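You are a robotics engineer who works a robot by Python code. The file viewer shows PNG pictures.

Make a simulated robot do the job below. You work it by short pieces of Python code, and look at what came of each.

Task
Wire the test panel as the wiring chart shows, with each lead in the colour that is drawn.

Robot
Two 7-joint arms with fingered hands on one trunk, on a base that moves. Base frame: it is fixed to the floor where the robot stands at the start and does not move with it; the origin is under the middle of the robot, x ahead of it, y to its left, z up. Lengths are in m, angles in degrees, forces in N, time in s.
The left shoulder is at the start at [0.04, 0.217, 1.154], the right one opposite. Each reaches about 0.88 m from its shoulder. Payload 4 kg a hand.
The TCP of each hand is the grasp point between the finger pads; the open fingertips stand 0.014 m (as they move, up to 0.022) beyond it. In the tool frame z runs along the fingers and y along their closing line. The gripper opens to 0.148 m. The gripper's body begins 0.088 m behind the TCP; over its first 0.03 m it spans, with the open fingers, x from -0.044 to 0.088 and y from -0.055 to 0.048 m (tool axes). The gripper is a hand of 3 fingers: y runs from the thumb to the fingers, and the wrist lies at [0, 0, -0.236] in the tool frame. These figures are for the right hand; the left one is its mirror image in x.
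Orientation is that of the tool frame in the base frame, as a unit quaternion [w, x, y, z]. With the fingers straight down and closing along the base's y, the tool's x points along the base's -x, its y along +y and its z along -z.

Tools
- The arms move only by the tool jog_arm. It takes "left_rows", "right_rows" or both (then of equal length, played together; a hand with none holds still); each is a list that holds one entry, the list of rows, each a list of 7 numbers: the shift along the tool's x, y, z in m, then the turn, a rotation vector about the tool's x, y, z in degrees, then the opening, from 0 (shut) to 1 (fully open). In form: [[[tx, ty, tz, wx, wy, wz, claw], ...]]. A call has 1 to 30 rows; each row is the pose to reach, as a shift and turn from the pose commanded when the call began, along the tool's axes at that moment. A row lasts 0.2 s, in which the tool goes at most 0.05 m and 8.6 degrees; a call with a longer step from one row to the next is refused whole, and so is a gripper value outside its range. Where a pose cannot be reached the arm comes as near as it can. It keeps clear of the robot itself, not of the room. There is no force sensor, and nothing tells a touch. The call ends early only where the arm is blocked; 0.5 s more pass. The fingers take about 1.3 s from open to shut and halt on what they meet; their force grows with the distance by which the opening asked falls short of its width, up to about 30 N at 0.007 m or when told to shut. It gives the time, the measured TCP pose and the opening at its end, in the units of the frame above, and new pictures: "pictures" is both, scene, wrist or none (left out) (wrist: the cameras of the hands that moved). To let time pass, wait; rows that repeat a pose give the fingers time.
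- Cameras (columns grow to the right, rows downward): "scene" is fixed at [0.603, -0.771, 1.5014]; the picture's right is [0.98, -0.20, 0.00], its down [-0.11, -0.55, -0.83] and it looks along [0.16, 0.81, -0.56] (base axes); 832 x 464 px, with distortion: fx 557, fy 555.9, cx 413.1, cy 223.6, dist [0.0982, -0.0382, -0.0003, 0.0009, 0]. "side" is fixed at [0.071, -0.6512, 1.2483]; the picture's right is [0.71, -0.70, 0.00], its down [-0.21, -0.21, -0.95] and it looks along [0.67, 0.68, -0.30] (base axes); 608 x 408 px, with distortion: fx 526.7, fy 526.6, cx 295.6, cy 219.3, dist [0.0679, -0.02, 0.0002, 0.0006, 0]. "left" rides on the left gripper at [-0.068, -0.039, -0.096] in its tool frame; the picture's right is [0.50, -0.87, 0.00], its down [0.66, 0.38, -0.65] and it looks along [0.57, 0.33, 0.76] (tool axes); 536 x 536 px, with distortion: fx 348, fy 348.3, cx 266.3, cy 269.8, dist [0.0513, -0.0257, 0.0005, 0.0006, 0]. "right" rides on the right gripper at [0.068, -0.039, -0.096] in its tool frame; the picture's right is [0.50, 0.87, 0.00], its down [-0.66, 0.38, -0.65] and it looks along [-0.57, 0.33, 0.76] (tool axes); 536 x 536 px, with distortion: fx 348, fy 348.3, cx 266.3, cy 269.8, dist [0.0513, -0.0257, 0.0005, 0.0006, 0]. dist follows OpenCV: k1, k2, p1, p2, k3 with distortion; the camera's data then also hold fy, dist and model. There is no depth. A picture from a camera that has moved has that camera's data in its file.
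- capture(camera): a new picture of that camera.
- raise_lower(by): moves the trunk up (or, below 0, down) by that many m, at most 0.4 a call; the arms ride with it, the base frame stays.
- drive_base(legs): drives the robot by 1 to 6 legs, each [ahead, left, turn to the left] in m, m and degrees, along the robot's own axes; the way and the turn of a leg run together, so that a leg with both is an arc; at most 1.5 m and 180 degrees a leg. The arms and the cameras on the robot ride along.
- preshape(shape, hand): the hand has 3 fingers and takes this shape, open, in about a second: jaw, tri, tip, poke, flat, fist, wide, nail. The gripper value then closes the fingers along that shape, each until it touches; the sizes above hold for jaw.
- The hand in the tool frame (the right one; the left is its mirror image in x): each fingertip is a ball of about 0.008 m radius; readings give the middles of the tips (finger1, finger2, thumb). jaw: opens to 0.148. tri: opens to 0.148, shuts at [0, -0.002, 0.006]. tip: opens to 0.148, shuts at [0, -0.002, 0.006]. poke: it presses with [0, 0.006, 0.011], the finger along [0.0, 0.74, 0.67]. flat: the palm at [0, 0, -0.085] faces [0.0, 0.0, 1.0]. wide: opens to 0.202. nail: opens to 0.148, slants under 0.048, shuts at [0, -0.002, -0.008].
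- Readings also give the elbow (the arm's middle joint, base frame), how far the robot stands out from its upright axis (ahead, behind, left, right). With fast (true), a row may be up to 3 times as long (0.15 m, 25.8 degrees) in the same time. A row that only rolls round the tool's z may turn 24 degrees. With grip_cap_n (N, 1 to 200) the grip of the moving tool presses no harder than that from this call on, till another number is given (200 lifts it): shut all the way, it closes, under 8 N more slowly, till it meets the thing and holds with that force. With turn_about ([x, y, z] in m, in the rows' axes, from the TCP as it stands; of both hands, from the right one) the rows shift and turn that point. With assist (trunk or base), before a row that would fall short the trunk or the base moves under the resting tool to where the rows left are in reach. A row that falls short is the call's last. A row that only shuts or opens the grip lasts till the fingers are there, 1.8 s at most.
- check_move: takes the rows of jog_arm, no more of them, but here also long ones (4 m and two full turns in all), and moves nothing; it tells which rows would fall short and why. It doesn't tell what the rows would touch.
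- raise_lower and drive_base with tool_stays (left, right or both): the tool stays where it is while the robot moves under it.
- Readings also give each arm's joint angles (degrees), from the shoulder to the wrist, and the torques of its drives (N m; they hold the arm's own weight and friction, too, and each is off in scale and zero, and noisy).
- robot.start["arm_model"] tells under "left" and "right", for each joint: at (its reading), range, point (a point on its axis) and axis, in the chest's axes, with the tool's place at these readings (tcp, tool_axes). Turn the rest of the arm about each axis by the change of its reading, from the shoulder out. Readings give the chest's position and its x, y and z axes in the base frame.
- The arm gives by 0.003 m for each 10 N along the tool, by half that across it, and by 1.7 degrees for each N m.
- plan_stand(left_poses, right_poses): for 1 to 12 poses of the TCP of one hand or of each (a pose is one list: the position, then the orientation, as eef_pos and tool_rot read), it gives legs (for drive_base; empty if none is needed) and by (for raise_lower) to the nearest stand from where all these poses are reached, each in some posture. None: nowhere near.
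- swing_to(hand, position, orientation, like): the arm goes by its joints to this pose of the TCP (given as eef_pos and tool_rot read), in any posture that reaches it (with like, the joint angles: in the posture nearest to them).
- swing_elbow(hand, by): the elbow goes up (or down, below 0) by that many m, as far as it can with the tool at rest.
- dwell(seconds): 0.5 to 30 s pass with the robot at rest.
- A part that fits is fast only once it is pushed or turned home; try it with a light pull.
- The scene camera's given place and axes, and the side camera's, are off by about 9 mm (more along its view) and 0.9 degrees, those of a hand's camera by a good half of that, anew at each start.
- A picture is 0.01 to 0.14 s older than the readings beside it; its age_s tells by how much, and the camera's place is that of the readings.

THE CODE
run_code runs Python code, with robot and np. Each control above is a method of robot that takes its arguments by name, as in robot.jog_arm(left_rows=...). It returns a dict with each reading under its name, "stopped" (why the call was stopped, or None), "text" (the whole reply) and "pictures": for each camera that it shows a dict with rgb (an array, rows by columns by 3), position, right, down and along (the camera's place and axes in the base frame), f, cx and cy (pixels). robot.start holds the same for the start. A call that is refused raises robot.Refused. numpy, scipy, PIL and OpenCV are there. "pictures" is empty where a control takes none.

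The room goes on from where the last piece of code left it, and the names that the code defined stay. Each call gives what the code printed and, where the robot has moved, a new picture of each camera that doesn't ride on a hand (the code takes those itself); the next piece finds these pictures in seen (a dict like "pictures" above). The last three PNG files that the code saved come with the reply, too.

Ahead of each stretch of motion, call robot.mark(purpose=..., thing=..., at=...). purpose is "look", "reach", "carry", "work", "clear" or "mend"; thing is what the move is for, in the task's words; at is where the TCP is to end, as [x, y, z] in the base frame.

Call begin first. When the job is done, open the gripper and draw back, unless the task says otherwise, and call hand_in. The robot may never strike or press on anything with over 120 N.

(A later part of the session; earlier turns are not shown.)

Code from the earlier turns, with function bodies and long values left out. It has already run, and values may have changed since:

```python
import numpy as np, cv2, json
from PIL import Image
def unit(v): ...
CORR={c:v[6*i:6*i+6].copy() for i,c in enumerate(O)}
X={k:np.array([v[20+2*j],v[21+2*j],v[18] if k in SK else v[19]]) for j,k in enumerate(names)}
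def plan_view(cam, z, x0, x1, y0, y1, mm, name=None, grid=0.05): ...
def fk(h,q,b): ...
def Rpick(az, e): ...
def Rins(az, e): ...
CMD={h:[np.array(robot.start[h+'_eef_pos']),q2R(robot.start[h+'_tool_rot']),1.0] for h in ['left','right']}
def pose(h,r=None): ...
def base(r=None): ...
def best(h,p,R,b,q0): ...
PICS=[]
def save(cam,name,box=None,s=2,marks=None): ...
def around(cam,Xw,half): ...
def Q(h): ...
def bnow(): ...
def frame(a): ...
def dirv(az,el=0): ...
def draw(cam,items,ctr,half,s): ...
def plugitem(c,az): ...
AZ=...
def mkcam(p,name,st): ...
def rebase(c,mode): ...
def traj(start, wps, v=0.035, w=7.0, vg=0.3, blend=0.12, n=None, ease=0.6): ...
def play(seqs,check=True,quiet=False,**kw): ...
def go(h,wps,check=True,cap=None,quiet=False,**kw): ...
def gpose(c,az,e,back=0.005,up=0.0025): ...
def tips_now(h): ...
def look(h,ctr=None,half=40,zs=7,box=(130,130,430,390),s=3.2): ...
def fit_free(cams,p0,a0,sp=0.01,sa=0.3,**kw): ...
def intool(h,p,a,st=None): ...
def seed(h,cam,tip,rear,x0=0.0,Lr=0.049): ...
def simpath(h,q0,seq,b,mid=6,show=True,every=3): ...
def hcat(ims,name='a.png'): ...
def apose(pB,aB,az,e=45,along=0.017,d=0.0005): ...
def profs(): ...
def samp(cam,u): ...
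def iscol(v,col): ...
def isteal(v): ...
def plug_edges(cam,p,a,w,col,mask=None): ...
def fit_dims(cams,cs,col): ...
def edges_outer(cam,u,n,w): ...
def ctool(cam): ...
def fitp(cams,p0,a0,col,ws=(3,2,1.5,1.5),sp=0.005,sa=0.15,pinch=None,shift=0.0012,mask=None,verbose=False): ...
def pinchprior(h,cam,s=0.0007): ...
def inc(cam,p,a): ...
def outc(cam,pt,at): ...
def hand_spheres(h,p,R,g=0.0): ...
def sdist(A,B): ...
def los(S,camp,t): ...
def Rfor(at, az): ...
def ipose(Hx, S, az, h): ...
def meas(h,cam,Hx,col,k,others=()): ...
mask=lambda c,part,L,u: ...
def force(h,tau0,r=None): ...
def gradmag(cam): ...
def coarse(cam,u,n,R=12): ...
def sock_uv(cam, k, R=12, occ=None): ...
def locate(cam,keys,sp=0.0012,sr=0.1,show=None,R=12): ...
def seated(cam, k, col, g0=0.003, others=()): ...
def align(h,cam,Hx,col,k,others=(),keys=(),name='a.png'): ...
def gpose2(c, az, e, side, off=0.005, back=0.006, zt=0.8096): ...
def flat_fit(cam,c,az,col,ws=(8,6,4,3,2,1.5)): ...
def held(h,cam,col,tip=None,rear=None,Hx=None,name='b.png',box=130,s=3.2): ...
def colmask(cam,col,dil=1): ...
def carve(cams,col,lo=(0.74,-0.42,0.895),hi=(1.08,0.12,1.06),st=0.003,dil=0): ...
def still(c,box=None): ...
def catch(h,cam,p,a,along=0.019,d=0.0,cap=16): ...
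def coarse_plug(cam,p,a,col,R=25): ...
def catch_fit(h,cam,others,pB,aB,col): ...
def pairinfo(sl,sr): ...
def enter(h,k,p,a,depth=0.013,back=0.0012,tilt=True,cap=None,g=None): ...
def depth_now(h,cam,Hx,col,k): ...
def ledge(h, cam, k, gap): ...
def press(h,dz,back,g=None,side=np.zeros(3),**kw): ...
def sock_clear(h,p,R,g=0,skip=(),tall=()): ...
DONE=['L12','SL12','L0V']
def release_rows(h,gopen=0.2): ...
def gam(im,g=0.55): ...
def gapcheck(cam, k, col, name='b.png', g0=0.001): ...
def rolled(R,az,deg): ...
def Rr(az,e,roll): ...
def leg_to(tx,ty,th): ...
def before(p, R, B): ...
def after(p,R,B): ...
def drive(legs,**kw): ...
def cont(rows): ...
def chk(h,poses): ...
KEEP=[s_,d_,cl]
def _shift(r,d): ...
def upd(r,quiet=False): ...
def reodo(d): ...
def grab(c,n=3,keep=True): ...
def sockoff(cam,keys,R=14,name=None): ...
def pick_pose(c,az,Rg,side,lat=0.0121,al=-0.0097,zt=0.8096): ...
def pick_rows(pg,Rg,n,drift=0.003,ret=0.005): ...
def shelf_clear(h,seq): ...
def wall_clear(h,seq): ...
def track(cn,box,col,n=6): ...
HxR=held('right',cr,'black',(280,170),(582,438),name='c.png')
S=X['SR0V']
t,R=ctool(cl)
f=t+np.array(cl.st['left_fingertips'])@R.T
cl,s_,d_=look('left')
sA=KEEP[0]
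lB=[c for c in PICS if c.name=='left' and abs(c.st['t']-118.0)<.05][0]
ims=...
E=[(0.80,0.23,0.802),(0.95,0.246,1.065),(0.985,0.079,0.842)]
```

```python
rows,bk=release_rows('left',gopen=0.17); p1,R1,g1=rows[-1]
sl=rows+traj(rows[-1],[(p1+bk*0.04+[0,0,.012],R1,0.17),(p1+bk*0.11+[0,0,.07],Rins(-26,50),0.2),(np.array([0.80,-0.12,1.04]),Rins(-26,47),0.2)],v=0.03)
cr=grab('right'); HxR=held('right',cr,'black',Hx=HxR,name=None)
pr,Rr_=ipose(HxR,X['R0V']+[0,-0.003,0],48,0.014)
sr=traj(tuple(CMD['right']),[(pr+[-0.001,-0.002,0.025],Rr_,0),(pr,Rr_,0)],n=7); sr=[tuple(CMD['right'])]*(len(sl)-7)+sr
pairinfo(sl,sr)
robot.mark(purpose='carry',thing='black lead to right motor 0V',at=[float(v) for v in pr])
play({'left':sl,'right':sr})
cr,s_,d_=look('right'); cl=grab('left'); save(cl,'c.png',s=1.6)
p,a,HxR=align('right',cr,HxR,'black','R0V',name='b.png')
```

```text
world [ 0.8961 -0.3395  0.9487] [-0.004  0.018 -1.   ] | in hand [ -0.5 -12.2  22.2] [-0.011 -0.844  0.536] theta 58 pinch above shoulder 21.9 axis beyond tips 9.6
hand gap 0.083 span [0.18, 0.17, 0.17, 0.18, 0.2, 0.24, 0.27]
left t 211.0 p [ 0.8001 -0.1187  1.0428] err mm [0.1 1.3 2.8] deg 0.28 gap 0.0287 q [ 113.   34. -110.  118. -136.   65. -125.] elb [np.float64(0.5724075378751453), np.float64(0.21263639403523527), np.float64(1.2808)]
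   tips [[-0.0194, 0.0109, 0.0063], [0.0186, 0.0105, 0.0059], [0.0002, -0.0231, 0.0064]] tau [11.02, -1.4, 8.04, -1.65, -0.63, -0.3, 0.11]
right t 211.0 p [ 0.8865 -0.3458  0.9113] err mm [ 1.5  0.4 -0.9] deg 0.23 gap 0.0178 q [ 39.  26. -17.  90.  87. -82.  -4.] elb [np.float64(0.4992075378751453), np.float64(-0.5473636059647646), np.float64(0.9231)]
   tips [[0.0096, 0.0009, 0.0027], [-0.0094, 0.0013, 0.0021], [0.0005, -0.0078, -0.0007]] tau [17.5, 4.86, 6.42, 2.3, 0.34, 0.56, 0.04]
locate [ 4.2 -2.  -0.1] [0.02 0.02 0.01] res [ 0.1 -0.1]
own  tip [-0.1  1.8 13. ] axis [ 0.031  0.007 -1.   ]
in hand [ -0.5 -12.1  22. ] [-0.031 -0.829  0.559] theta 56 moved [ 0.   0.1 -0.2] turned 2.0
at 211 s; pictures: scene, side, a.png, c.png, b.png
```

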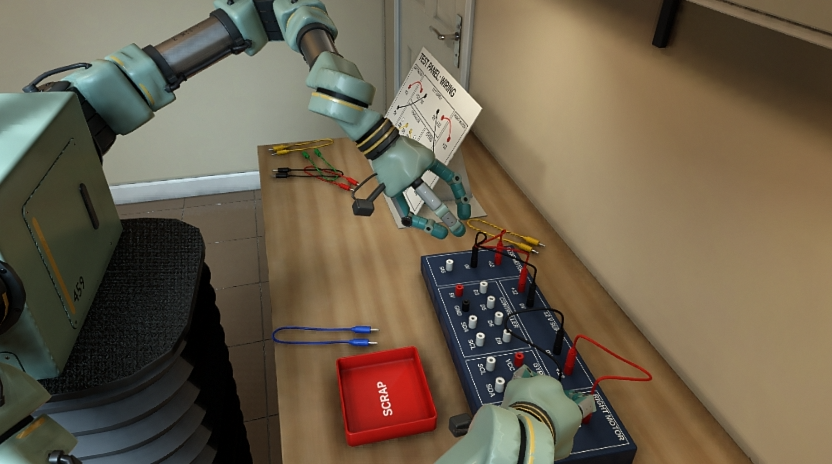

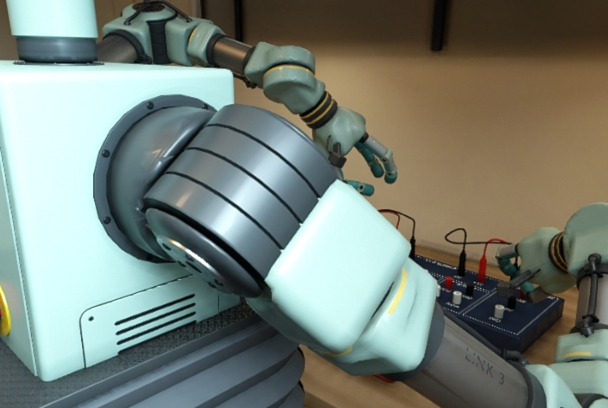

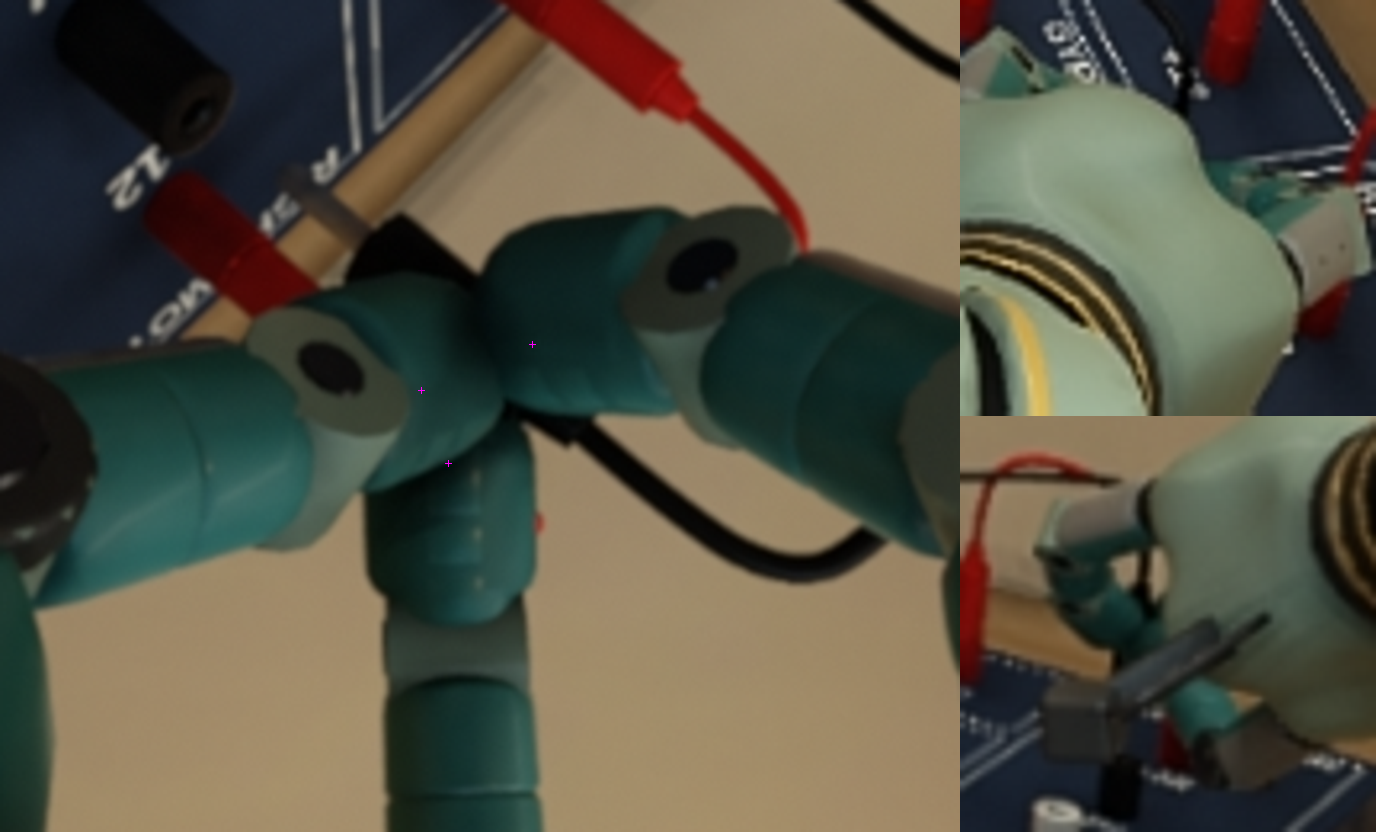

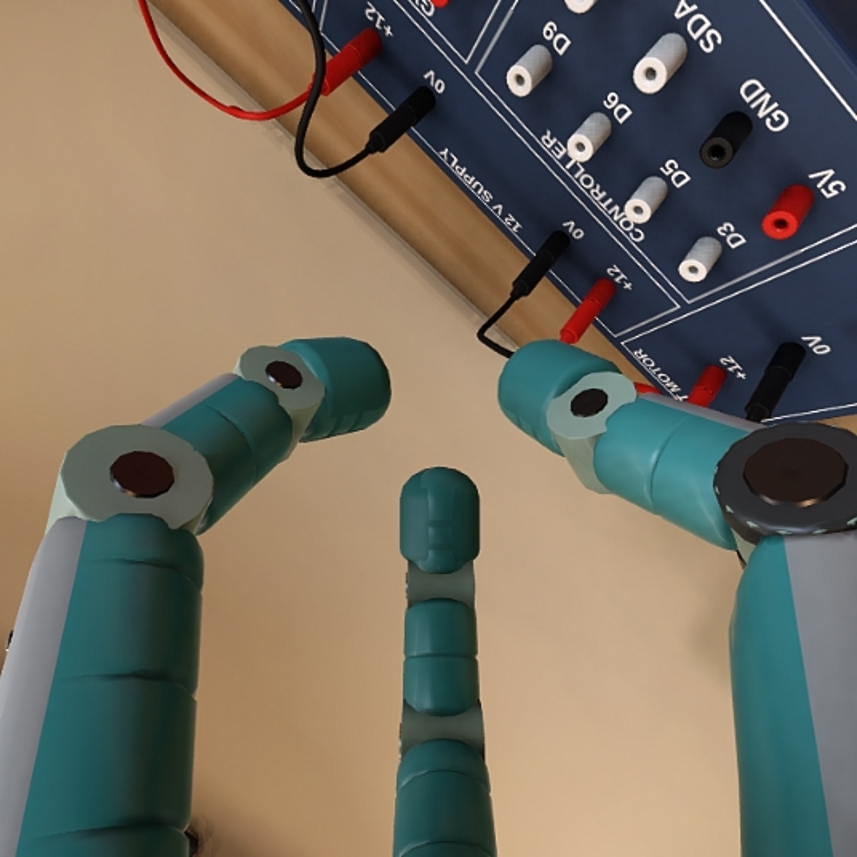

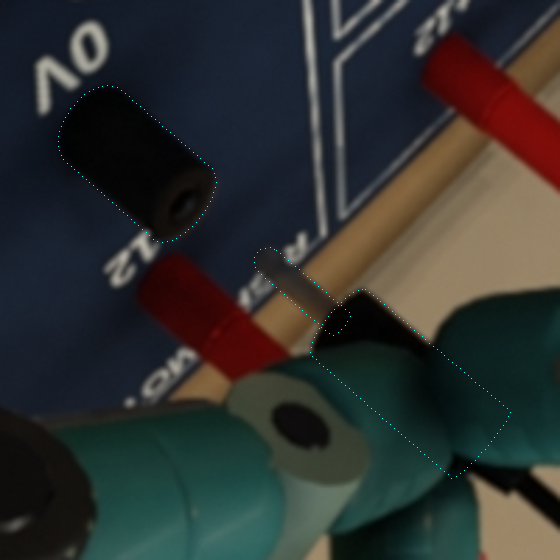

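```python
HxR=(np.array([-0.0005,-0.0122,0.0222]),unit([-0.013,-0.842,0.54])); print(cr.proj(X['RSIG']),cr.proj(X['GGND']))
locate(cr,['R0V','RSIG'] if 25<cr.proj(X['RSIG'])[1]<500 and 25<cr.proj(X['RSIG'])[0] else ['R0V']); p,a=outc(cr,*HxR); print(((p+.016*a-X['R0V'])*1e3).round(1),a)
robot.mark(purpose='work',thing='black plug into right motor 0V',at=[float(v) for v in CMD['right'][0]-[0,0,.03]])
enter('right','R0V',p,a,depth=0.014)
cr,s_,d_=look('right'); p,a,Hn=depth_now('right',cr,HxR,'black','R0V'); Image.fromarray(gam(save(cr,None,box=around(cr,X['R0V']+[0,0,.008],75),s=5.5),.45)).save('b.png')
```

```text
[158.8941  68.248 ] [308.9967  47.6917]
locate [ 4.1 -2.   0.1] [0.02 0.03 0.01] res [ 0.2 -0.2 -0.4  0.3]
[-0.3  1.8 12.7] [ 0.0017  0.0015 -1.    ]
right t 213.1 p [ 0.8856 -0.3474  0.8883] err mm [0.5 1.3 2.8] deg 0.18 gap 0.0173 q [ 37.  26. -16.  88.  86. -79.  -9.] elb [np.float64(0.4934075378751453), np.float64(-0.5466636059647647), np.float64(0.9131)]
   tips [[0.0096, 0.0017, 0.0025], [-0.01, 0.0025, 0.0024], [-0.0001, -0.0063, -0.0002]] tau [13.98, 4.26, 5.14, 1.83, -0.23, -0.26, 0.06]
force [ 0.1 -0.3  4.8]
locate [ 3.4 -1.  -0.1] [0.01 0.02 0.  ] res [ 0.1 -0.1]
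shoulder-sock [ 0.5 -0.6  6.5] axis [-0.001  0.046 -0.999] slid [ 1.1  1.1 -0.4]
at 217 s; pictures: scene, side, a.png, b.png
```

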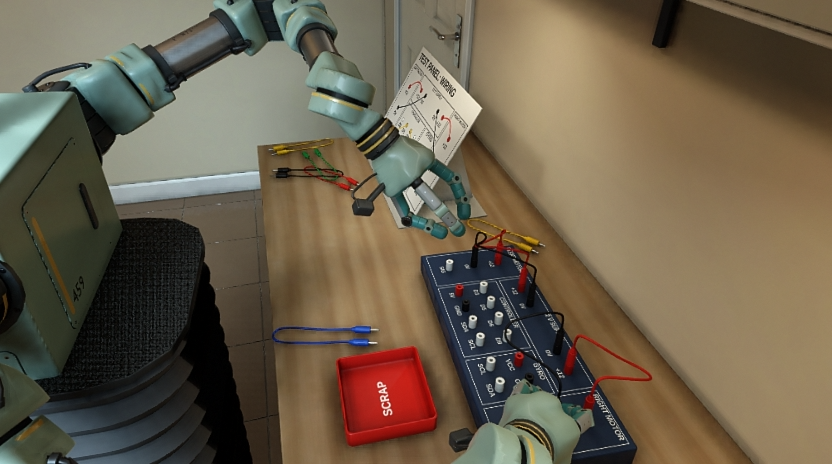

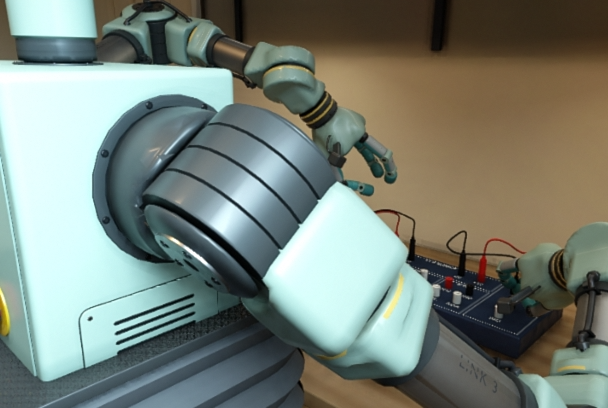

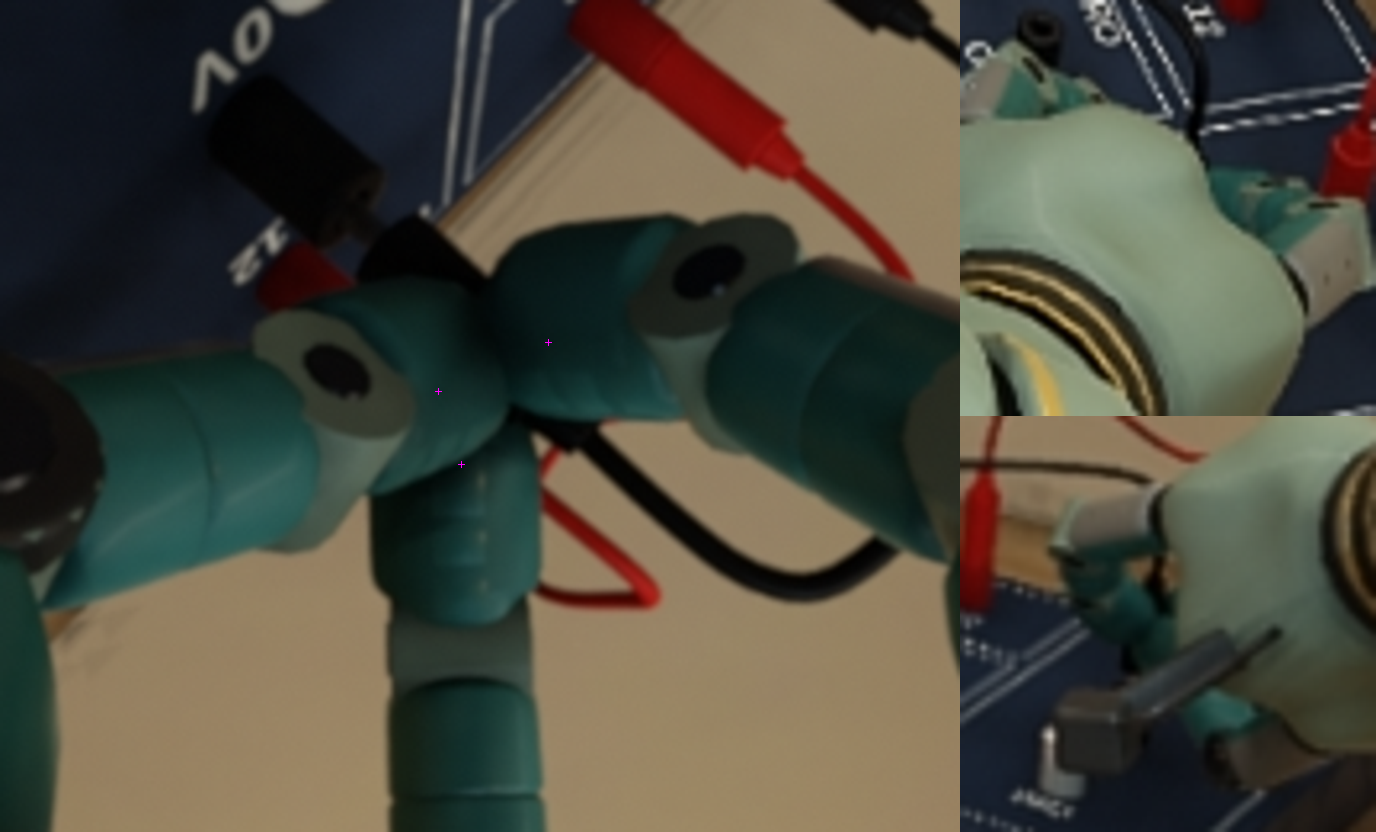

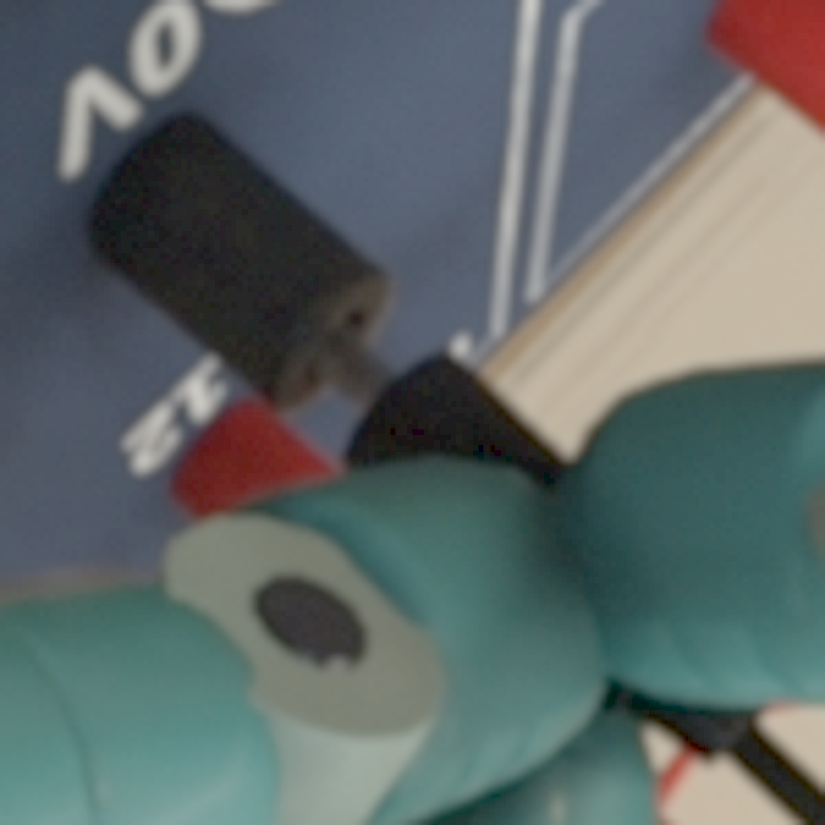

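```python
press('right',0.0175,0.0015,side=np.array([0,0.0004,0]),grip_cap_n=200)
cr,s_,d_=look('right'); Image.fromarray(gam(save(cr,None,box=around(cr,X['R0V']+[0,0,.008],75),s=5.5),.45)).save('b.png')
```

```text
right t 220.4 p [ 0.8855 -0.347   0.88  ] err mm [ 1.4  2.4 12. ] deg 1.17 gap 0.0166 q [ 36.  25. -16.  87.  86. -77. -12.] elb [np.float64(0.4884075378751453), np.float64(-0.5431636059647647), np.float64(0.9056)]
   tips [[0.0089, 0.0029, 0.0024], [-0.0095, 0.0032, 0.0014], [0.0001, -0.0011, -0.0036]] tau [5.41, 6.53, 1.08, -2.05, -1.42, -2.84, 0.06]
force [ 4.7  1.8 16.8]
at 224 s; pictures: scene, side, a.png, b.png
```

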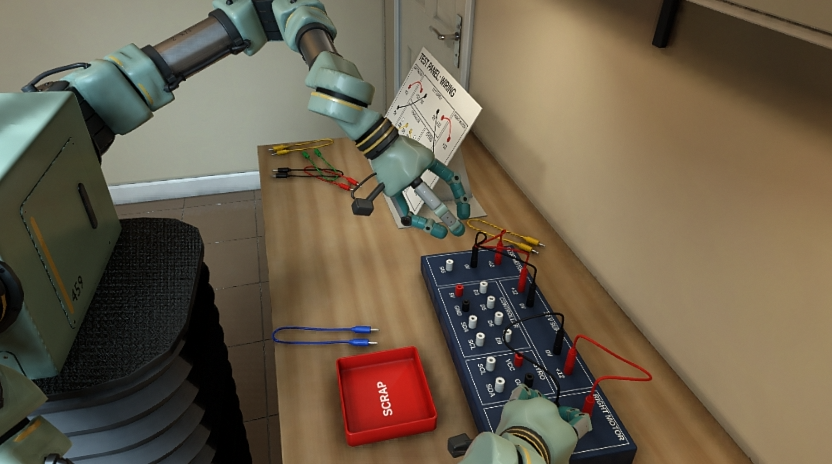

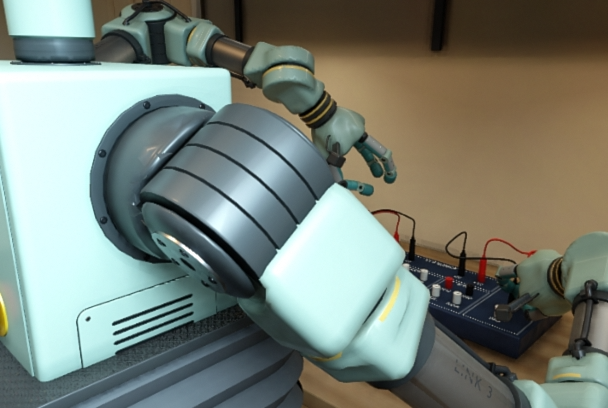

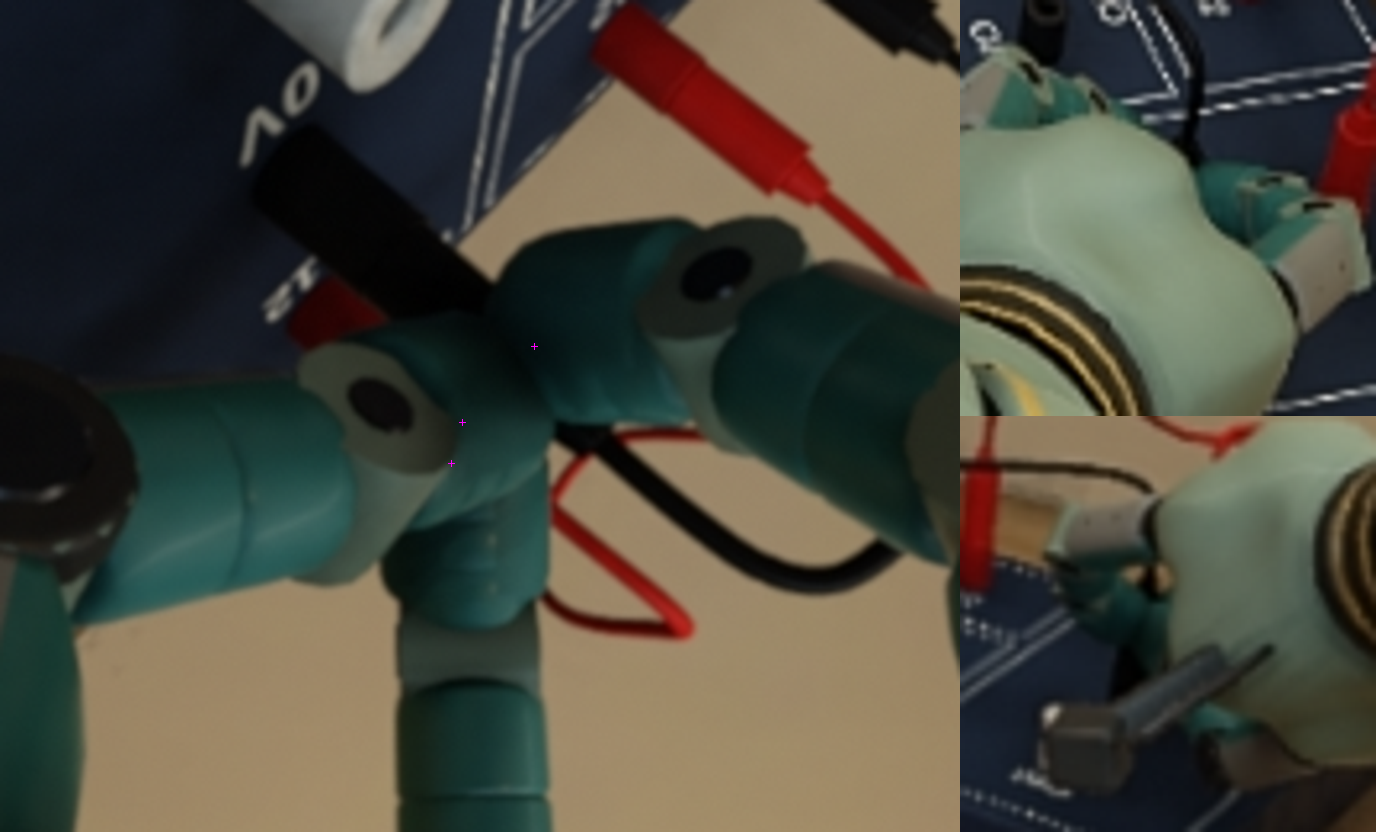

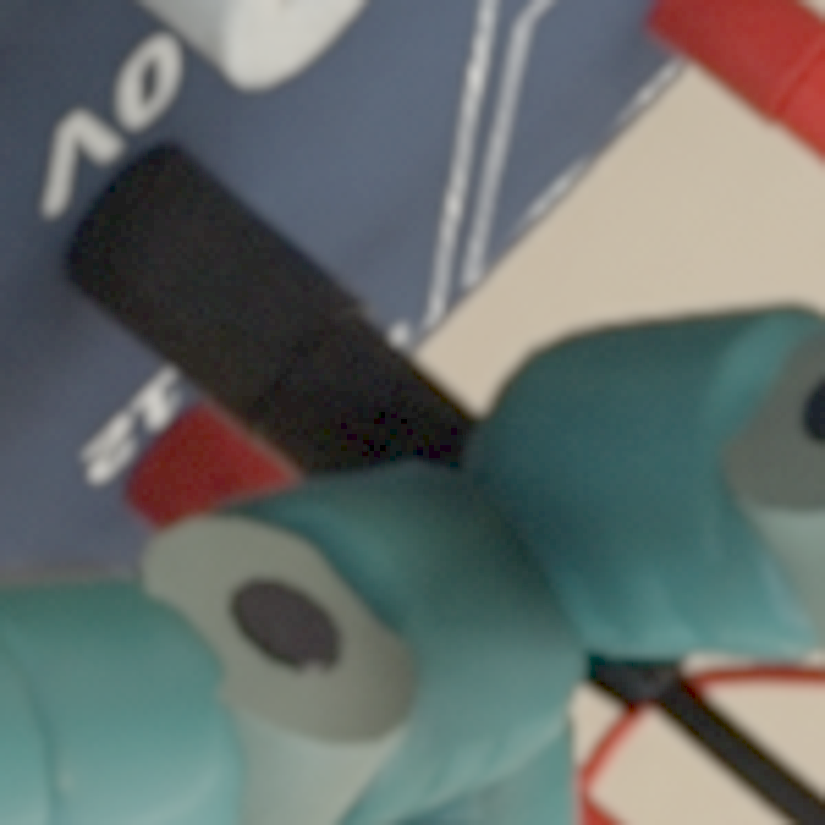

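```python
DONE.append('R0V'); X['Y2a']=np.array([1.027,0.107,0.806]); AZ['Y2a']=-49
# chart's top corner: scene ray against the plane of the edge in the left picture
e1=lB.ray(np.array([(1503-816)/2.6+60,347/2.6+20])); e2=lB.ray(np.array([(1250-816)/2.6+60,525/2.6+20])); nn=np.cross(e1,e2); d=sA.ray(np.array([482.6,108.5])); CT=sA.p+d*((lB.p-sA.p)@nn/(d@nn)); print(CT)
CB=np.array([0.80,0.229,0.802])
def chart_clear(S):
    u=CT-CB; w=dirv(95.4); o=[]
    for s in S:
        v=s[:3]-CB; a=np.clip(v@u/(u@u),0,1); b=np.clip(v@w,0,0.43); o.append(np.linalg.norm(v-a*u-b*w)-s[3])
    return round(min(o),4)
def panel_clear(S):
    d=np.maximum(np.maximum(np.array([0.80,-0.385,0.8])-S[:,:3],S[:,:3]-np.array([0.985,0.071,0.842])),0); return round((np.linalg.norm(d,axis=1)-S[:,3]).min(),4)
def arm_spheres(h,q,b):
    P=fk(h,q,b)[2]; return np.array([np.r_[P[3]+(P[5]-P[3])*t,0.06 if t in(0,1) else 0.048] for t in np.linspace(0,1,9)])
for e,hd,ro in [(47,-30,0),(55,-33,3),(60,-35,3),(63,-38,3),(66,-40,3),(70,-44,3)]:
    Rg=rolled(Rpick(hd,e),hd,ro); pg,n=pick_pose(X['Y2a'],-49,Rg,-1); o=[]
    for pp in (pg+[0,0,.013],pg-n*.003,pg+n*.002-[0,0,.006]):
        S=hand_spheres('left',pp,Rg,.16); o.append((chart_clear(S),panel_clear(S)))
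    print(e,hd,ro,np.min(o,0),wall_clear('left',[(pg,Rg,.16)]),(pg-.236*Rg[:,2]).round(3))
    for B in [(0.233,-0.178,-30),(0.233,-0.178,-40),(0.228,-0.1,-25),(0.228,-0.1,-35)]:
        b=B+(1.16,); m,q=best('left',pg-[0,0,.007],Rg,b,[80,20,-90,50,-100,50,20]); print('    ',B,round(m),q.round(),chart_clear(arm_spheres('left',q,b)))
```

```text
[0.9517 0.2377 1.0651]
47 -30 0 [-0.0117  0.0111] 0.0682 [0.881 0.191 0.993]
     (0.233, -0.178, -30) 65 [ 54.  77. -78.  67. -77.  28. -32.] -0.0107
     (0.233, -0.178, -40) 57 [ 44.  90. -83.  72. -41.  17. -52.] -0.0108
     (0.228, -0.1, -25) 61 [  64.   64.  -84.   69. -103.   31.   -7.] -0.0107
     (0.228, -0.1, -35) 63 [  54.   79.  -81.   77. -101.   24.   -1.] -0.0107
55 -33 3 [0.0016 0.0107] 0.0548 [0.902 0.174 1.013]
     (0.233, -0.178, -30) 62 [ 60.  74. -80.  64. -90.  41. -32.] 0.0032
     (0.233, -0.178, -40) 58 [ 49.  89. -81.  70. -72.  30. -34.] 0.0032
     (0.228, -0.1, -25) 59 [  69.   61.  -86.   65. -105.   43.  -16.] 0.0033
     (0.228, -0.1, -35) 61 [  60.   77.  -82.   74. -103.   38.  -10.] 0.0033
60 -35 3 [0.0074 0.0109] 0.0445 [0.919 0.167 1.024]
     (0.233, -0.178, -30) 58 [ 63.  72. -81.  60. -93.  50. -37.] 0.0095
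     (0.233, -0.178, -40) 60 [ 52.  87. -80.  66. -79.  40. -37.] 0.0095
     (0.228, -0.1, -25) 58 [  71.   58.  -87.   60. -103.   51.  -24.] 0.0095
     (0.228, -0.1, -35) 62 [  64.   74.  -83.   70. -102.   47.  -18.] 0.0095
63 -38 3 [0.0097 0.0124] 0.0369 [0.93  0.164 1.029]
     (0.233, -0.178, -30) 54 [ 65.  70. -82.  56. -93.  55. -43.] 0.012
     (0.233, -0.178, -40) 61 [ 54.  85. -80.  63. -81.  47. -42.] 0.012
     (0.228, -0.1, -25) 54 [  72.   56.  -87.   56. -102.   56.  -31.] 0.012
     (0.228, -0.1, -35) 63 [  65.   73.  -83.   66. -101.   52.  -26.] 0.012
66 -40 3 [0.0152 0.013 ] 0.0306 [0.941 0.16  1.034]
     (0.233, -0.178, -30) 50 [ 68.  67. -83.  52. -94.  60. -48.] 0.0176
     (0.233, -0.178, -40) 58 [ 56.  83. -80.  60. -85.  53. -46.] 0.0176
     (0.228, -0.1, -25) 50 [  74.   54.  -88.   52. -101.   61.  -37.] 0.0176
     (0.228, -0.1, -35) 61 [  67.   71.  -84.   63. -101.   57.  -31.] 0.0176
70 -44 3 [0.0233 0.0147] 0.0219 [0.956 0.153 1.04 ]
     (0.233, -0.178, -30) 44 [ 70.  64. -85.  46. -96.  67. -56.] 0.0257
     (0.233, -0.178, -40) 53 [ 59.  80. -80.  55. -89.  61. -53.] 0.0258
     (0.228, -0.1, -25) 43 [  75.   51.  -89.   45. -100.   67.  -46.] 0.0258
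     (0.228, -0.1, -35) 56 [  70.   68.  -86.   58. -101.   64.  -40.] 0.0258
at 224 s; pictures: none, as the robot has not moved
```

```python
ims=[]
p,R=pose('left'); w=p-0.236*R[:,2]; _,_,P,A=fk('left',Q('left'),bnow()); print(w,P[5],A[5])
for cam in (s_,d_):
    box=around(cam,w,70); im=save(cam,None,box=box,s=6); dist=np.linalg.norm(w-cam.p)
    T=lambda x:tuple(np.round((cam.proj(x)-box[:2]+.5)*6).astype(int))
    for r in (0.05,0.06,0.07):
        F=frame(w-cam.p)
        for t in np.linspace(0,2*np.pi,60): cv2.circle(im,T(w+r*(F[:,0]*np.cos(t)+F[:,1]*np.sin(t))),1,(255,0,255),-1)
    cv2.line(im,T(w-A[5]*.06),T(w+A[5]*.06),(255,0,0),1); ims.append(im)
hcat(ims,'a.png')
```

```text
[ 0.6555 -0.0478  1.2147] [ 0.6506 -0.05    1.218 ] [0.3691 0.3738 0.8509]
at 224 s; pictures: a.png
```

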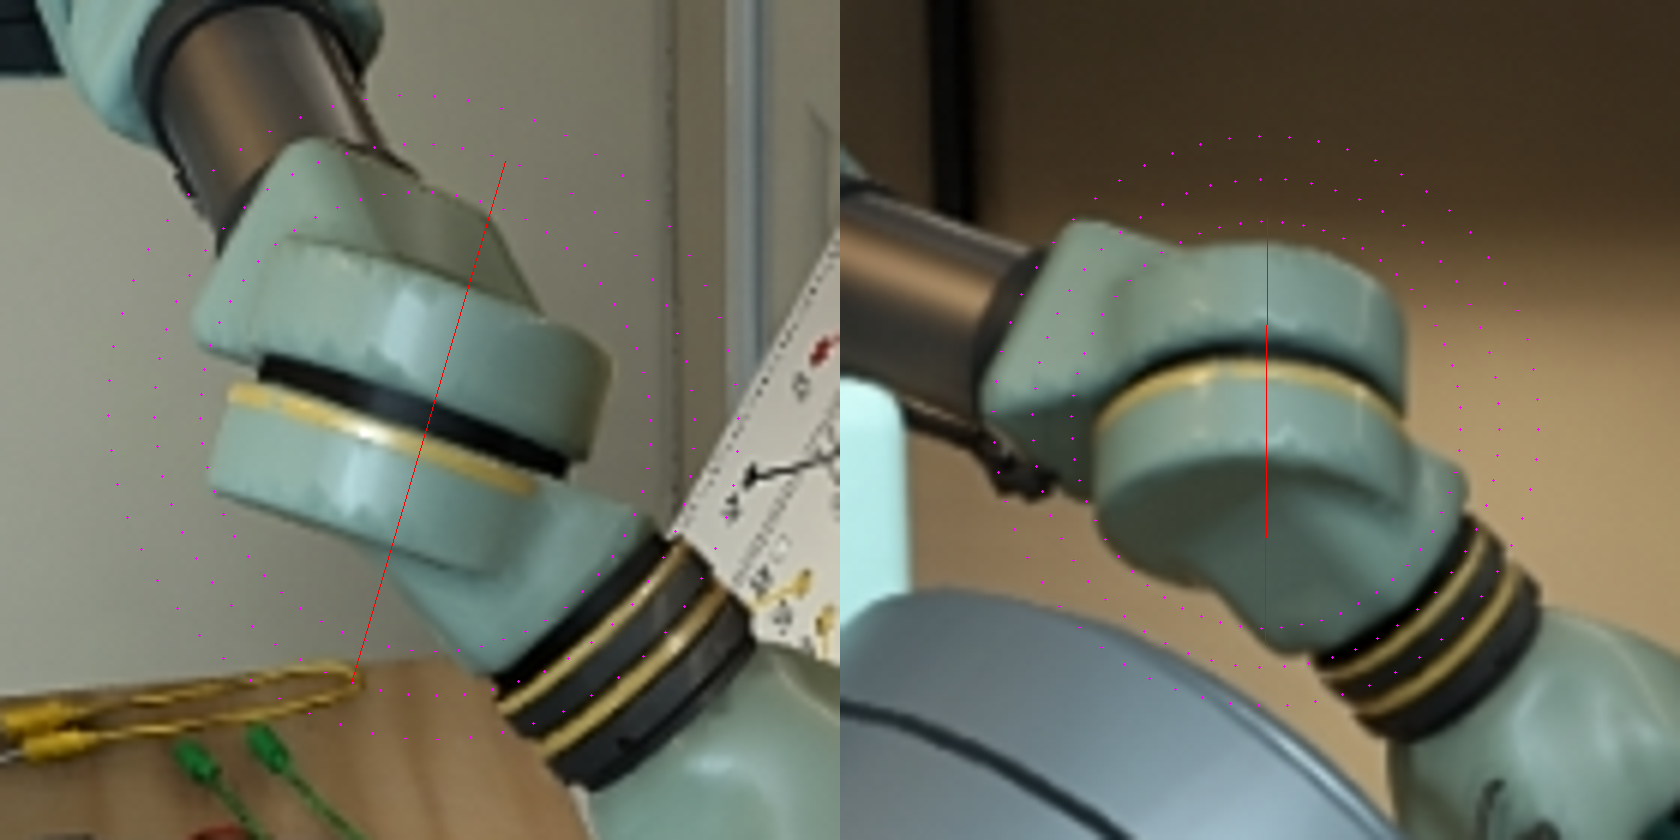

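```python
_s=open('lib14.py').read(); _s=_s[_s.index('def hand_spheres'):_s.index('def sdist')].replace("(0,0,-.19,.04),(0,0,-.24,.06)","(0,0,-.19,.042),(0,0,-.236,.048)"); exec(_s); open('lib33.py','w').write(_s)
def arm_spheres(h,q,b):
    P=fk(h,q,b)[2]; return np.array([np.r_[P[3]+(P[5]-P[3])*t,0.06 if t==0 else 0.048 if t==1 else 0.043] for t in np.linspace(0,1,9)])
for e,hd,ro in [(47,-30,3),(47,-28,2),(50,-32,3),(52,-33,3),(52,-31,2)]:
    Rg=rolled(Rpick(hd,e),hd,ro); pg,n=pick_pose(X['Y2a'],-49,Rg,-1); o=[]
    for pp in (pg+[0,0,.013],pg-n*.003,pg+n*.001-[0,0,.006]):
        S=hand_spheres('left',pp,Rg,.16); o.append((chart_clear(S),panel_clear(S)))
    print(e,hd,ro,np.min(o,0),(pg-.236*Rg[:,2]).round(3))
    for B in [(0.233,-0.178,-18),(0.233,-0.178,-25)]:
        b=B+(1.16,); m,q=best('left',pg-[0,0,.007],Rg,b,[80,20,-90,50,-100,50,20]); S=arm_spheres('left',q,b); print('    ',B,round(m),q.round(),chart_clear(S),S[0].round(2))
Ht=(np.array([0,-0.012,0.022]),unit([0,-0.83,0.56]))
for az in range(-70,40,6):
    p_,R_=ipose(Ht,X['D6'],az,-0.019); print(az,sock_clear('left',p_,R_,0,['D6'],DONE))
```

```text
47 -30 3 [0.0099 0.0101] [0.876 0.182 0.993]
     (0.233, -0.178, -18) 57 [ 64.  59. -81.  59. -92.  35. -30.] 0.0104 [0.62 0.24 1.07 0.06]
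     (0.233, -0.178, -25) 64 [ 59.  70. -80.  66. -90.  30. -25.] 0.0104 [0.62 0.25 1.09 0.06]
47 -28 2 [0.012  0.0086] [0.875 0.18  0.993]
     (0.233, -0.178, -18) 58 [ 65.  59. -82.  60. -93.  34. -25.] 0.0125 [0.62 0.24 1.07 0.06]
     (0.233, -0.178, -25) 65 [ 60.  70. -81.  67. -92.  30. -20.] 0.0125 [0.62 0.25 1.09 0.06]
50 -32 3 [0.0088 0.0112] [0.887 0.181 1.001]
     (0.233, -0.178, -18) 54 [ 66.  57. -81.  56. -91.  40. -35.] 0.0094 [0.62 0.23 1.08 0.06]
     (0.233, -0.178, -25) 61 [ 61.  68. -80.  63. -89.  36. -31.] 0.0094 [0.63 0.24 1.09 0.06]
52 -33 3 [0.0095 0.0116] [0.893 0.18  1.006]
     (0.233, -0.178, -18) 52 [ 67.  56. -81.  54. -92.  44. -38.] 0.0101 [0.63 0.22 1.08 0.06]
     (0.233, -0.178, -25) 60 [ 62.  68. -80.  62. -90.  40. -34.] 0.0101 [0.63 0.23 1.09 0.06]
52 -31 2 [0.0109 0.0101] [0.893 0.178 1.006]
     (0.233, -0.178, -18) 52 [ 67.  56. -82.  54. -92.  43. -35.] 0.0115 [0.63 0.22 1.08 0.06]
     (0.233, -0.178, -25) 60 [ 62.  68. -80.  62. -91.  39. -30.] 0.0115 [0.63 0.23 1.09 0.06]
-70 ([(-0.0019, 'D5'), (0.0086, 'V5')], 0.0106)
-64 ([(0.0015, 'D5'), (0.0053, 'V5')], 0.0106)
-58 ([(0.0009, 'GND'), (0.0046, 'V5')], 0.0106)
-52 ([(-0.0047, 'GND'), (0.0069, 'V5')], 0.0106)
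-46 ([(-0.0073, 'GND'), (0.0115, 'D5')], 0.0106)
-40 ([(-0.0077, 'GND'), (0.0135, 'SDA')], 0.0106)
-34 ([(-0.0073, 'GND'), (0.0098, 'SDA')], 0.0106)
-28 ([(-0.0034, 'GND'), (0.006, 'SDA')], 0.0106)
-22 ([(0.0018, 'SDA'), (0.0024, 'GND')], 0.0106)
-16 ([(-0.0023, 'SDA'), (0.0083, 'GND')], 0.0106)
-10 ([(-0.0054, 'SDA'), (0.014, 'GND')], 0.0106)
-4 ([(-0.0066, 'SDA'), (0.0196, 'GND')], 0.0106)
2 ([(-0.0066, 'SDA'), (0.023, 'SCL')], 0.0106)
8 ([(-0.0066, 'SDA'), (0.0177, 'SCL')], 0.0106)
14 ([(-0.0045, 'SDA'), (0.012, 'SCL')], 0.0106)
20 ([(-0.0009, 'SDA'), (0.0063, 'SCL')], 0.0106)
26 ([(0.0003, 'SCL'), (0.0033, 'SDA')], 0.0106)
32 ([(-0.0052, 'SCL'), (0.0074, 'SDA')], 0.0106)
38 ([(-0.0075, 'SCL'), (0.0111, 'SDA')], 0.0106)
at 224 s; pictures: none, as the robot has not moved
```

```python
B3=(base()[0],base()[1],-21); hd=-31; e=50; Rg=rolled(Rpick(hd,e),hd,2.5); pg,n=pick_pose(X['Y2a'],-49,Rg,-1,al=-0.008)
rows,bk=release_rows('right'); p1,R1,g1=rows[-1]
pw,Rw=before([0.68,-0.25,1.02],Rins(38,45),B3)
sr=rows+traj(rows[-1],[(p1+bk*0.03+[0,0,.03],R1,0.2),(np.array([0.78,-0.35,1.0]),Rins(48,40),0.25),(pw,Rw,0.28)],v=0.04); print(len(sr),pw); print(simpath('right',Q('right'),sr,bnow(),every=6))
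pT,RT=before([0.885,0.09,1.07],Rpick(-28,50),B3)
sl=traj(tuple(CMD['left']),[(np.array([0.77,0.09,1.08]),Rr(-16,48,90),0.18),(pT,RT,0.16)],v=0.04,w=8); print(len(sl),pT); print(simpath('left',Q('left'),sl,bnow(),every=6))
N=max(len(sl),len(sr)); sl+=[sl[-1]]*(N-len(sl)); sr+=[sr[-1]]*(N-len(sr)); pairinfo(sl,sr)
print([chart_clear(hand_spheres('left',*after(pT,RT,(B3[0],B3[1],t)),.16)) for t in (0,-5,-10,-15,-21)])
print(chk('left',sl[1::2]+[before(pg+[-.03,-0.01,.1],Rg,B3),before(pg-[0,0,.007],Rg,B3)])['text'])
```

```text
17 [ 0.6753 -0.0871  1.02  ]
0 [ 36.  25. -17.  85.  86. -77. -11.] e 0.0 tcp [ 0.88 -0.35  0.87] wr [ 0.75 -0.5   1.  ] el [ 0.49 -0.54  0.91]
6 [ 38.  35. -18. 102.  92. -86.   7.] e 0.0 tcp [ 0.83 -0.37  0.94] wr [ 0.7  -0.51  1.08] el [ 0.48 -0.6   0.94]
12 [  57.   27.  -44.  126.   93. -105.   55.] e 0.0 tcp [ 0.72 -0.19  1.01] wr [ 0.62 -0.33  1.17] el [ 0.56 -0.55  1.  ]
16 [  65.   13.  -56.  124.   90. -109.   69.] e 0.0 tcp [ 0.68 -0.09  1.02] wr [ 0.59 -0.23  1.19] el [ 0.61 -0.46  1.03]
(np.float64(17.534065313706222), array([  65.4098,   13.0774,  -55.9493,  124.4145,   90.1233, -109.0369,   68.5836]))
26 [0.7462 0.3035 1.07  ]
0 [ 113.   34. -111.  117. -134.   63. -129.] e 0.0 tcp [ 0.8  -0.11  1.04] wr [ 0.65 -0.04  1.21] el [0.57 0.22 1.28]
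6 [ 125.   43. -123.  121. -126.   55. -167.] e 0.0 tcp [ 0.79 -0.03  1.06] wr [0.64 0.03 1.23] el [0.52 0.26 1.31]
12 [ 136.   44. -145.  134. -162.   57. -170.] e 0.1038 tcp [0.77 0.09 1.08] wr [0.59 0.06 1.19] el [0.48 0.28 1.34]
18 [ 138.   21. -145.  142. -162.   80. -170.] e 0.3126 tcp [0.76 0.21 1.07] wr [ 0.54 -0.03  1.19] el [0.53 0.15 1.4 ]
24 [ 134.    7. -145.  142. -162.   91. -170.] e 0.4627 tcp [0.75 0.3  1.07] wr [ 0.53 -0.08  1.16] el [0.55 0.06 1.4 ]
25 [ 134.    6. -145.  142. -162.   92. -170.] e 0.4764 tcp [0.75 0.3  1.07] wr [ 0.53 -0.08  1.15] el [0.55 0.05 1.4 ]
(-1, array([ 134.0545,    5.5623, -145.    ,  142.    , -162.    ,   91.6325, -170.    ]))
hand gap 0.209 span [0.3, 0.32, 0.34, 0.36, 0.36, 0.33, 0.3, 0.28, 0.28, 0.31, 0.35, 0.37, 0.39]
[np.float64(0.155), np.float64(0.1242), np.float64(0.1002), np.float64(0.0916), np.float64(0.1109)]
left hand would fall short: row 5, 6, 7, 8, 9, 10, 11, 12, 13, 14, 15 (row 5: joint 3, 7 at its end (1 is at the shoulder); short by 0.02 m and 7.0 degrees; another posture of the arm reaches the last pose; with assist the robot looks for a place from which the rows are in reach)
left fingertips at the last pose, as now bent (base frame): [[0.866, 0.39, 0.803], [0.86, 0.352, 0.802], [0.889, 0.365, 0.824]]
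at 226 s; pictures: scene, side
```

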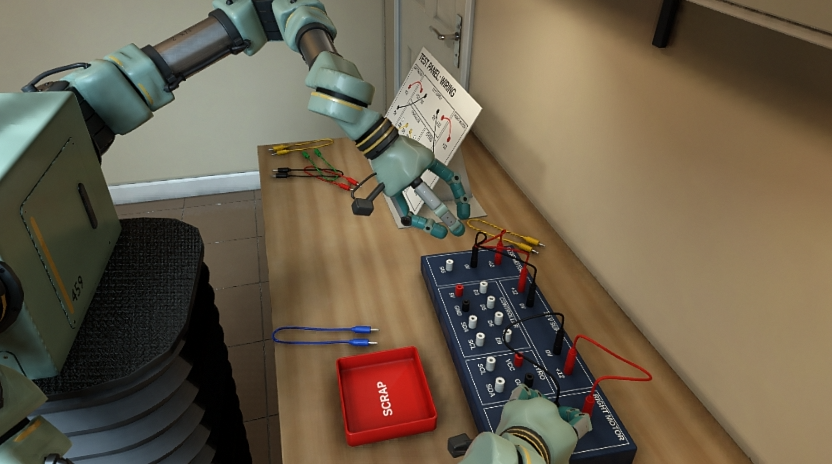

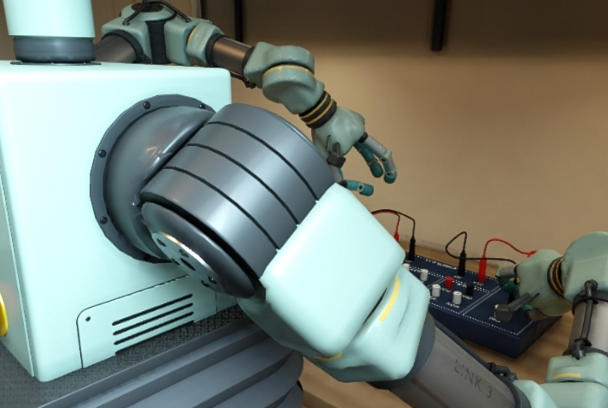

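```python
sl=traj(tuple(CMD['left']),[(np.array([0.77,0.09,1.08]),Rr(-16,48,-90),0.18),(pT,RT,0.16)],v=0.04,w=8); print(len(sl),pT); print(simpath('left',Q('left'),sl,bnow(),every=6))
sr=rows+traj(rows[-1],[(p1+bk*0.03+[0,0,.03],R1,0.2),(np.array([0.78,-0.35,1.0]),Rins(48,40),0.25),(pw,Rw,0.28)],n=18)
N=max(len(sl),len(sr)); sl+=[sl[-1]]*(N-len(sl)); sr+=[sr[-1]]*(N-len(sr)); pairinfo(sl,sr)
t=chk('left',sl[1::2]+[before(pg+[-.03,-0.01,.1],Rg,B3),before(pg-[0,0,.007],Rg,B3)])['text']; print(t); assert 'every row' in t
robot.mark(purpose='clear',thing='black plug in right motor 0V',at=[float(v) for v in sr[5][0]])
play({'right':sr[:5],'left':sl[:5]},check=False,quiet=True); c1=grab('right',1)
robot.mark(purpose='reach',thing='yellow lead behind the panel',at=[float(v) for v in pg])
play({'right':sr[5:],'left':sl[5:]})
Image.fromarray(gam(save(c1,None,box=around(c1,X['R0V']+[0,0,.01],70),s=5),.45)).save('a.png')
```

```text
30 [0.7462 0.3035 1.07  ]
0 [ 112.   34. -109.  117. -136.   64. -124.] e 0.0 tcp [ 0.8  -0.11  1.04] wr [ 0.65 -0.04  1.21] el [0.57 0.22 1.27]
6 [ 110.   46. -103.  122. -137.   70. -103.] e 0.0 tcp [ 0.79 -0.05  1.05] wr [0.64 0.02 1.22] el [0.54 0.27 1.25]
12 [ 106.   60.  -95.  124. -132.   76.  -75.] e 0.0 tcp [0.78 0.05 1.07] wr [0.62 0.1  1.24] el [0.47 0.34 1.22]
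18 [ 102.   74.  -87.  120. -126.   78.  -44.] e 0.0 tcp [0.76 0.16 1.08] wr [0.61 0.2  1.25] el [0.4  0.38 1.19]
24 [  99.   82.  -84.  112. -121.   78.  -18.] e 0.0 tcp [0.75 0.26 1.07] wr [0.6  0.28 1.25] el [0.35 0.39 1.18]
29 [  98.   85.  -82.  106. -117.   79.   -6.] e 0.0001 tcp [0.75 0.3  1.07] wr [0.6  0.32 1.25] el [0.34 0.4  1.18]
(np.float64(19.999993773349715), array([  98.0568,   84.7369,  -82.2058,  105.7927, -117.3639,   78.5497,   -6.4687]))
hand gap 0.222 span [0.3, 0.31, 0.33, 0.36, 0.36, 0.37, 0.35, 0.33, 0.32, 0.31, 0.31, 0.33, 0.36, 0.38, 0.39]
every row is in reach
left fingertips at the last pose, as now bent (base frame): [[0.866, 0.39, 0.803], [0.86, 0.352, 0.802], [0.889, 0.365, 0.824]]
right t 237.0 p [ 0.6759 -0.0854  1.0203] err mm [0.6 1.7 0.3] deg 0.09 gap 0.0409 q [  64.   12.  -54.  125.   91. -112.   70.] elb [np.float64(0.6027075378751453), np.float64(-0.4508636059647647), np.float64(1.019)]
   tips [[0.0251, 0.0139, 0.0058], [-0.0238, 0.0142, 0.0062], [0.0004, -0.0282, 0.0065]] tau [16.35, -1.29, 7.02, -0.35, -0.38, 0.09, 0.07]
left t 237.0 p [0.7468 0.3029 1.0696] err mm [ 0.6 -0.6 -0.4] deg 0.29 gap 0.0248 q [  97.   85.  -80.  107. -118.   79.   -6.] elb [np.float64(0.3361075378751453), np.float64(0.4008363940352353), np.float64(1.1746)]
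   tips [[-0.0175, 0.009, 0.0048], [0.0164, 0.01, 0.0057], [-0.0003, -0.0196, 0.0054]] tau [5.14, -2.7, 8.54, -0.54, -0.23, -0.53, 0.11]
at 237 s; pictures: scene, side, a.png
```

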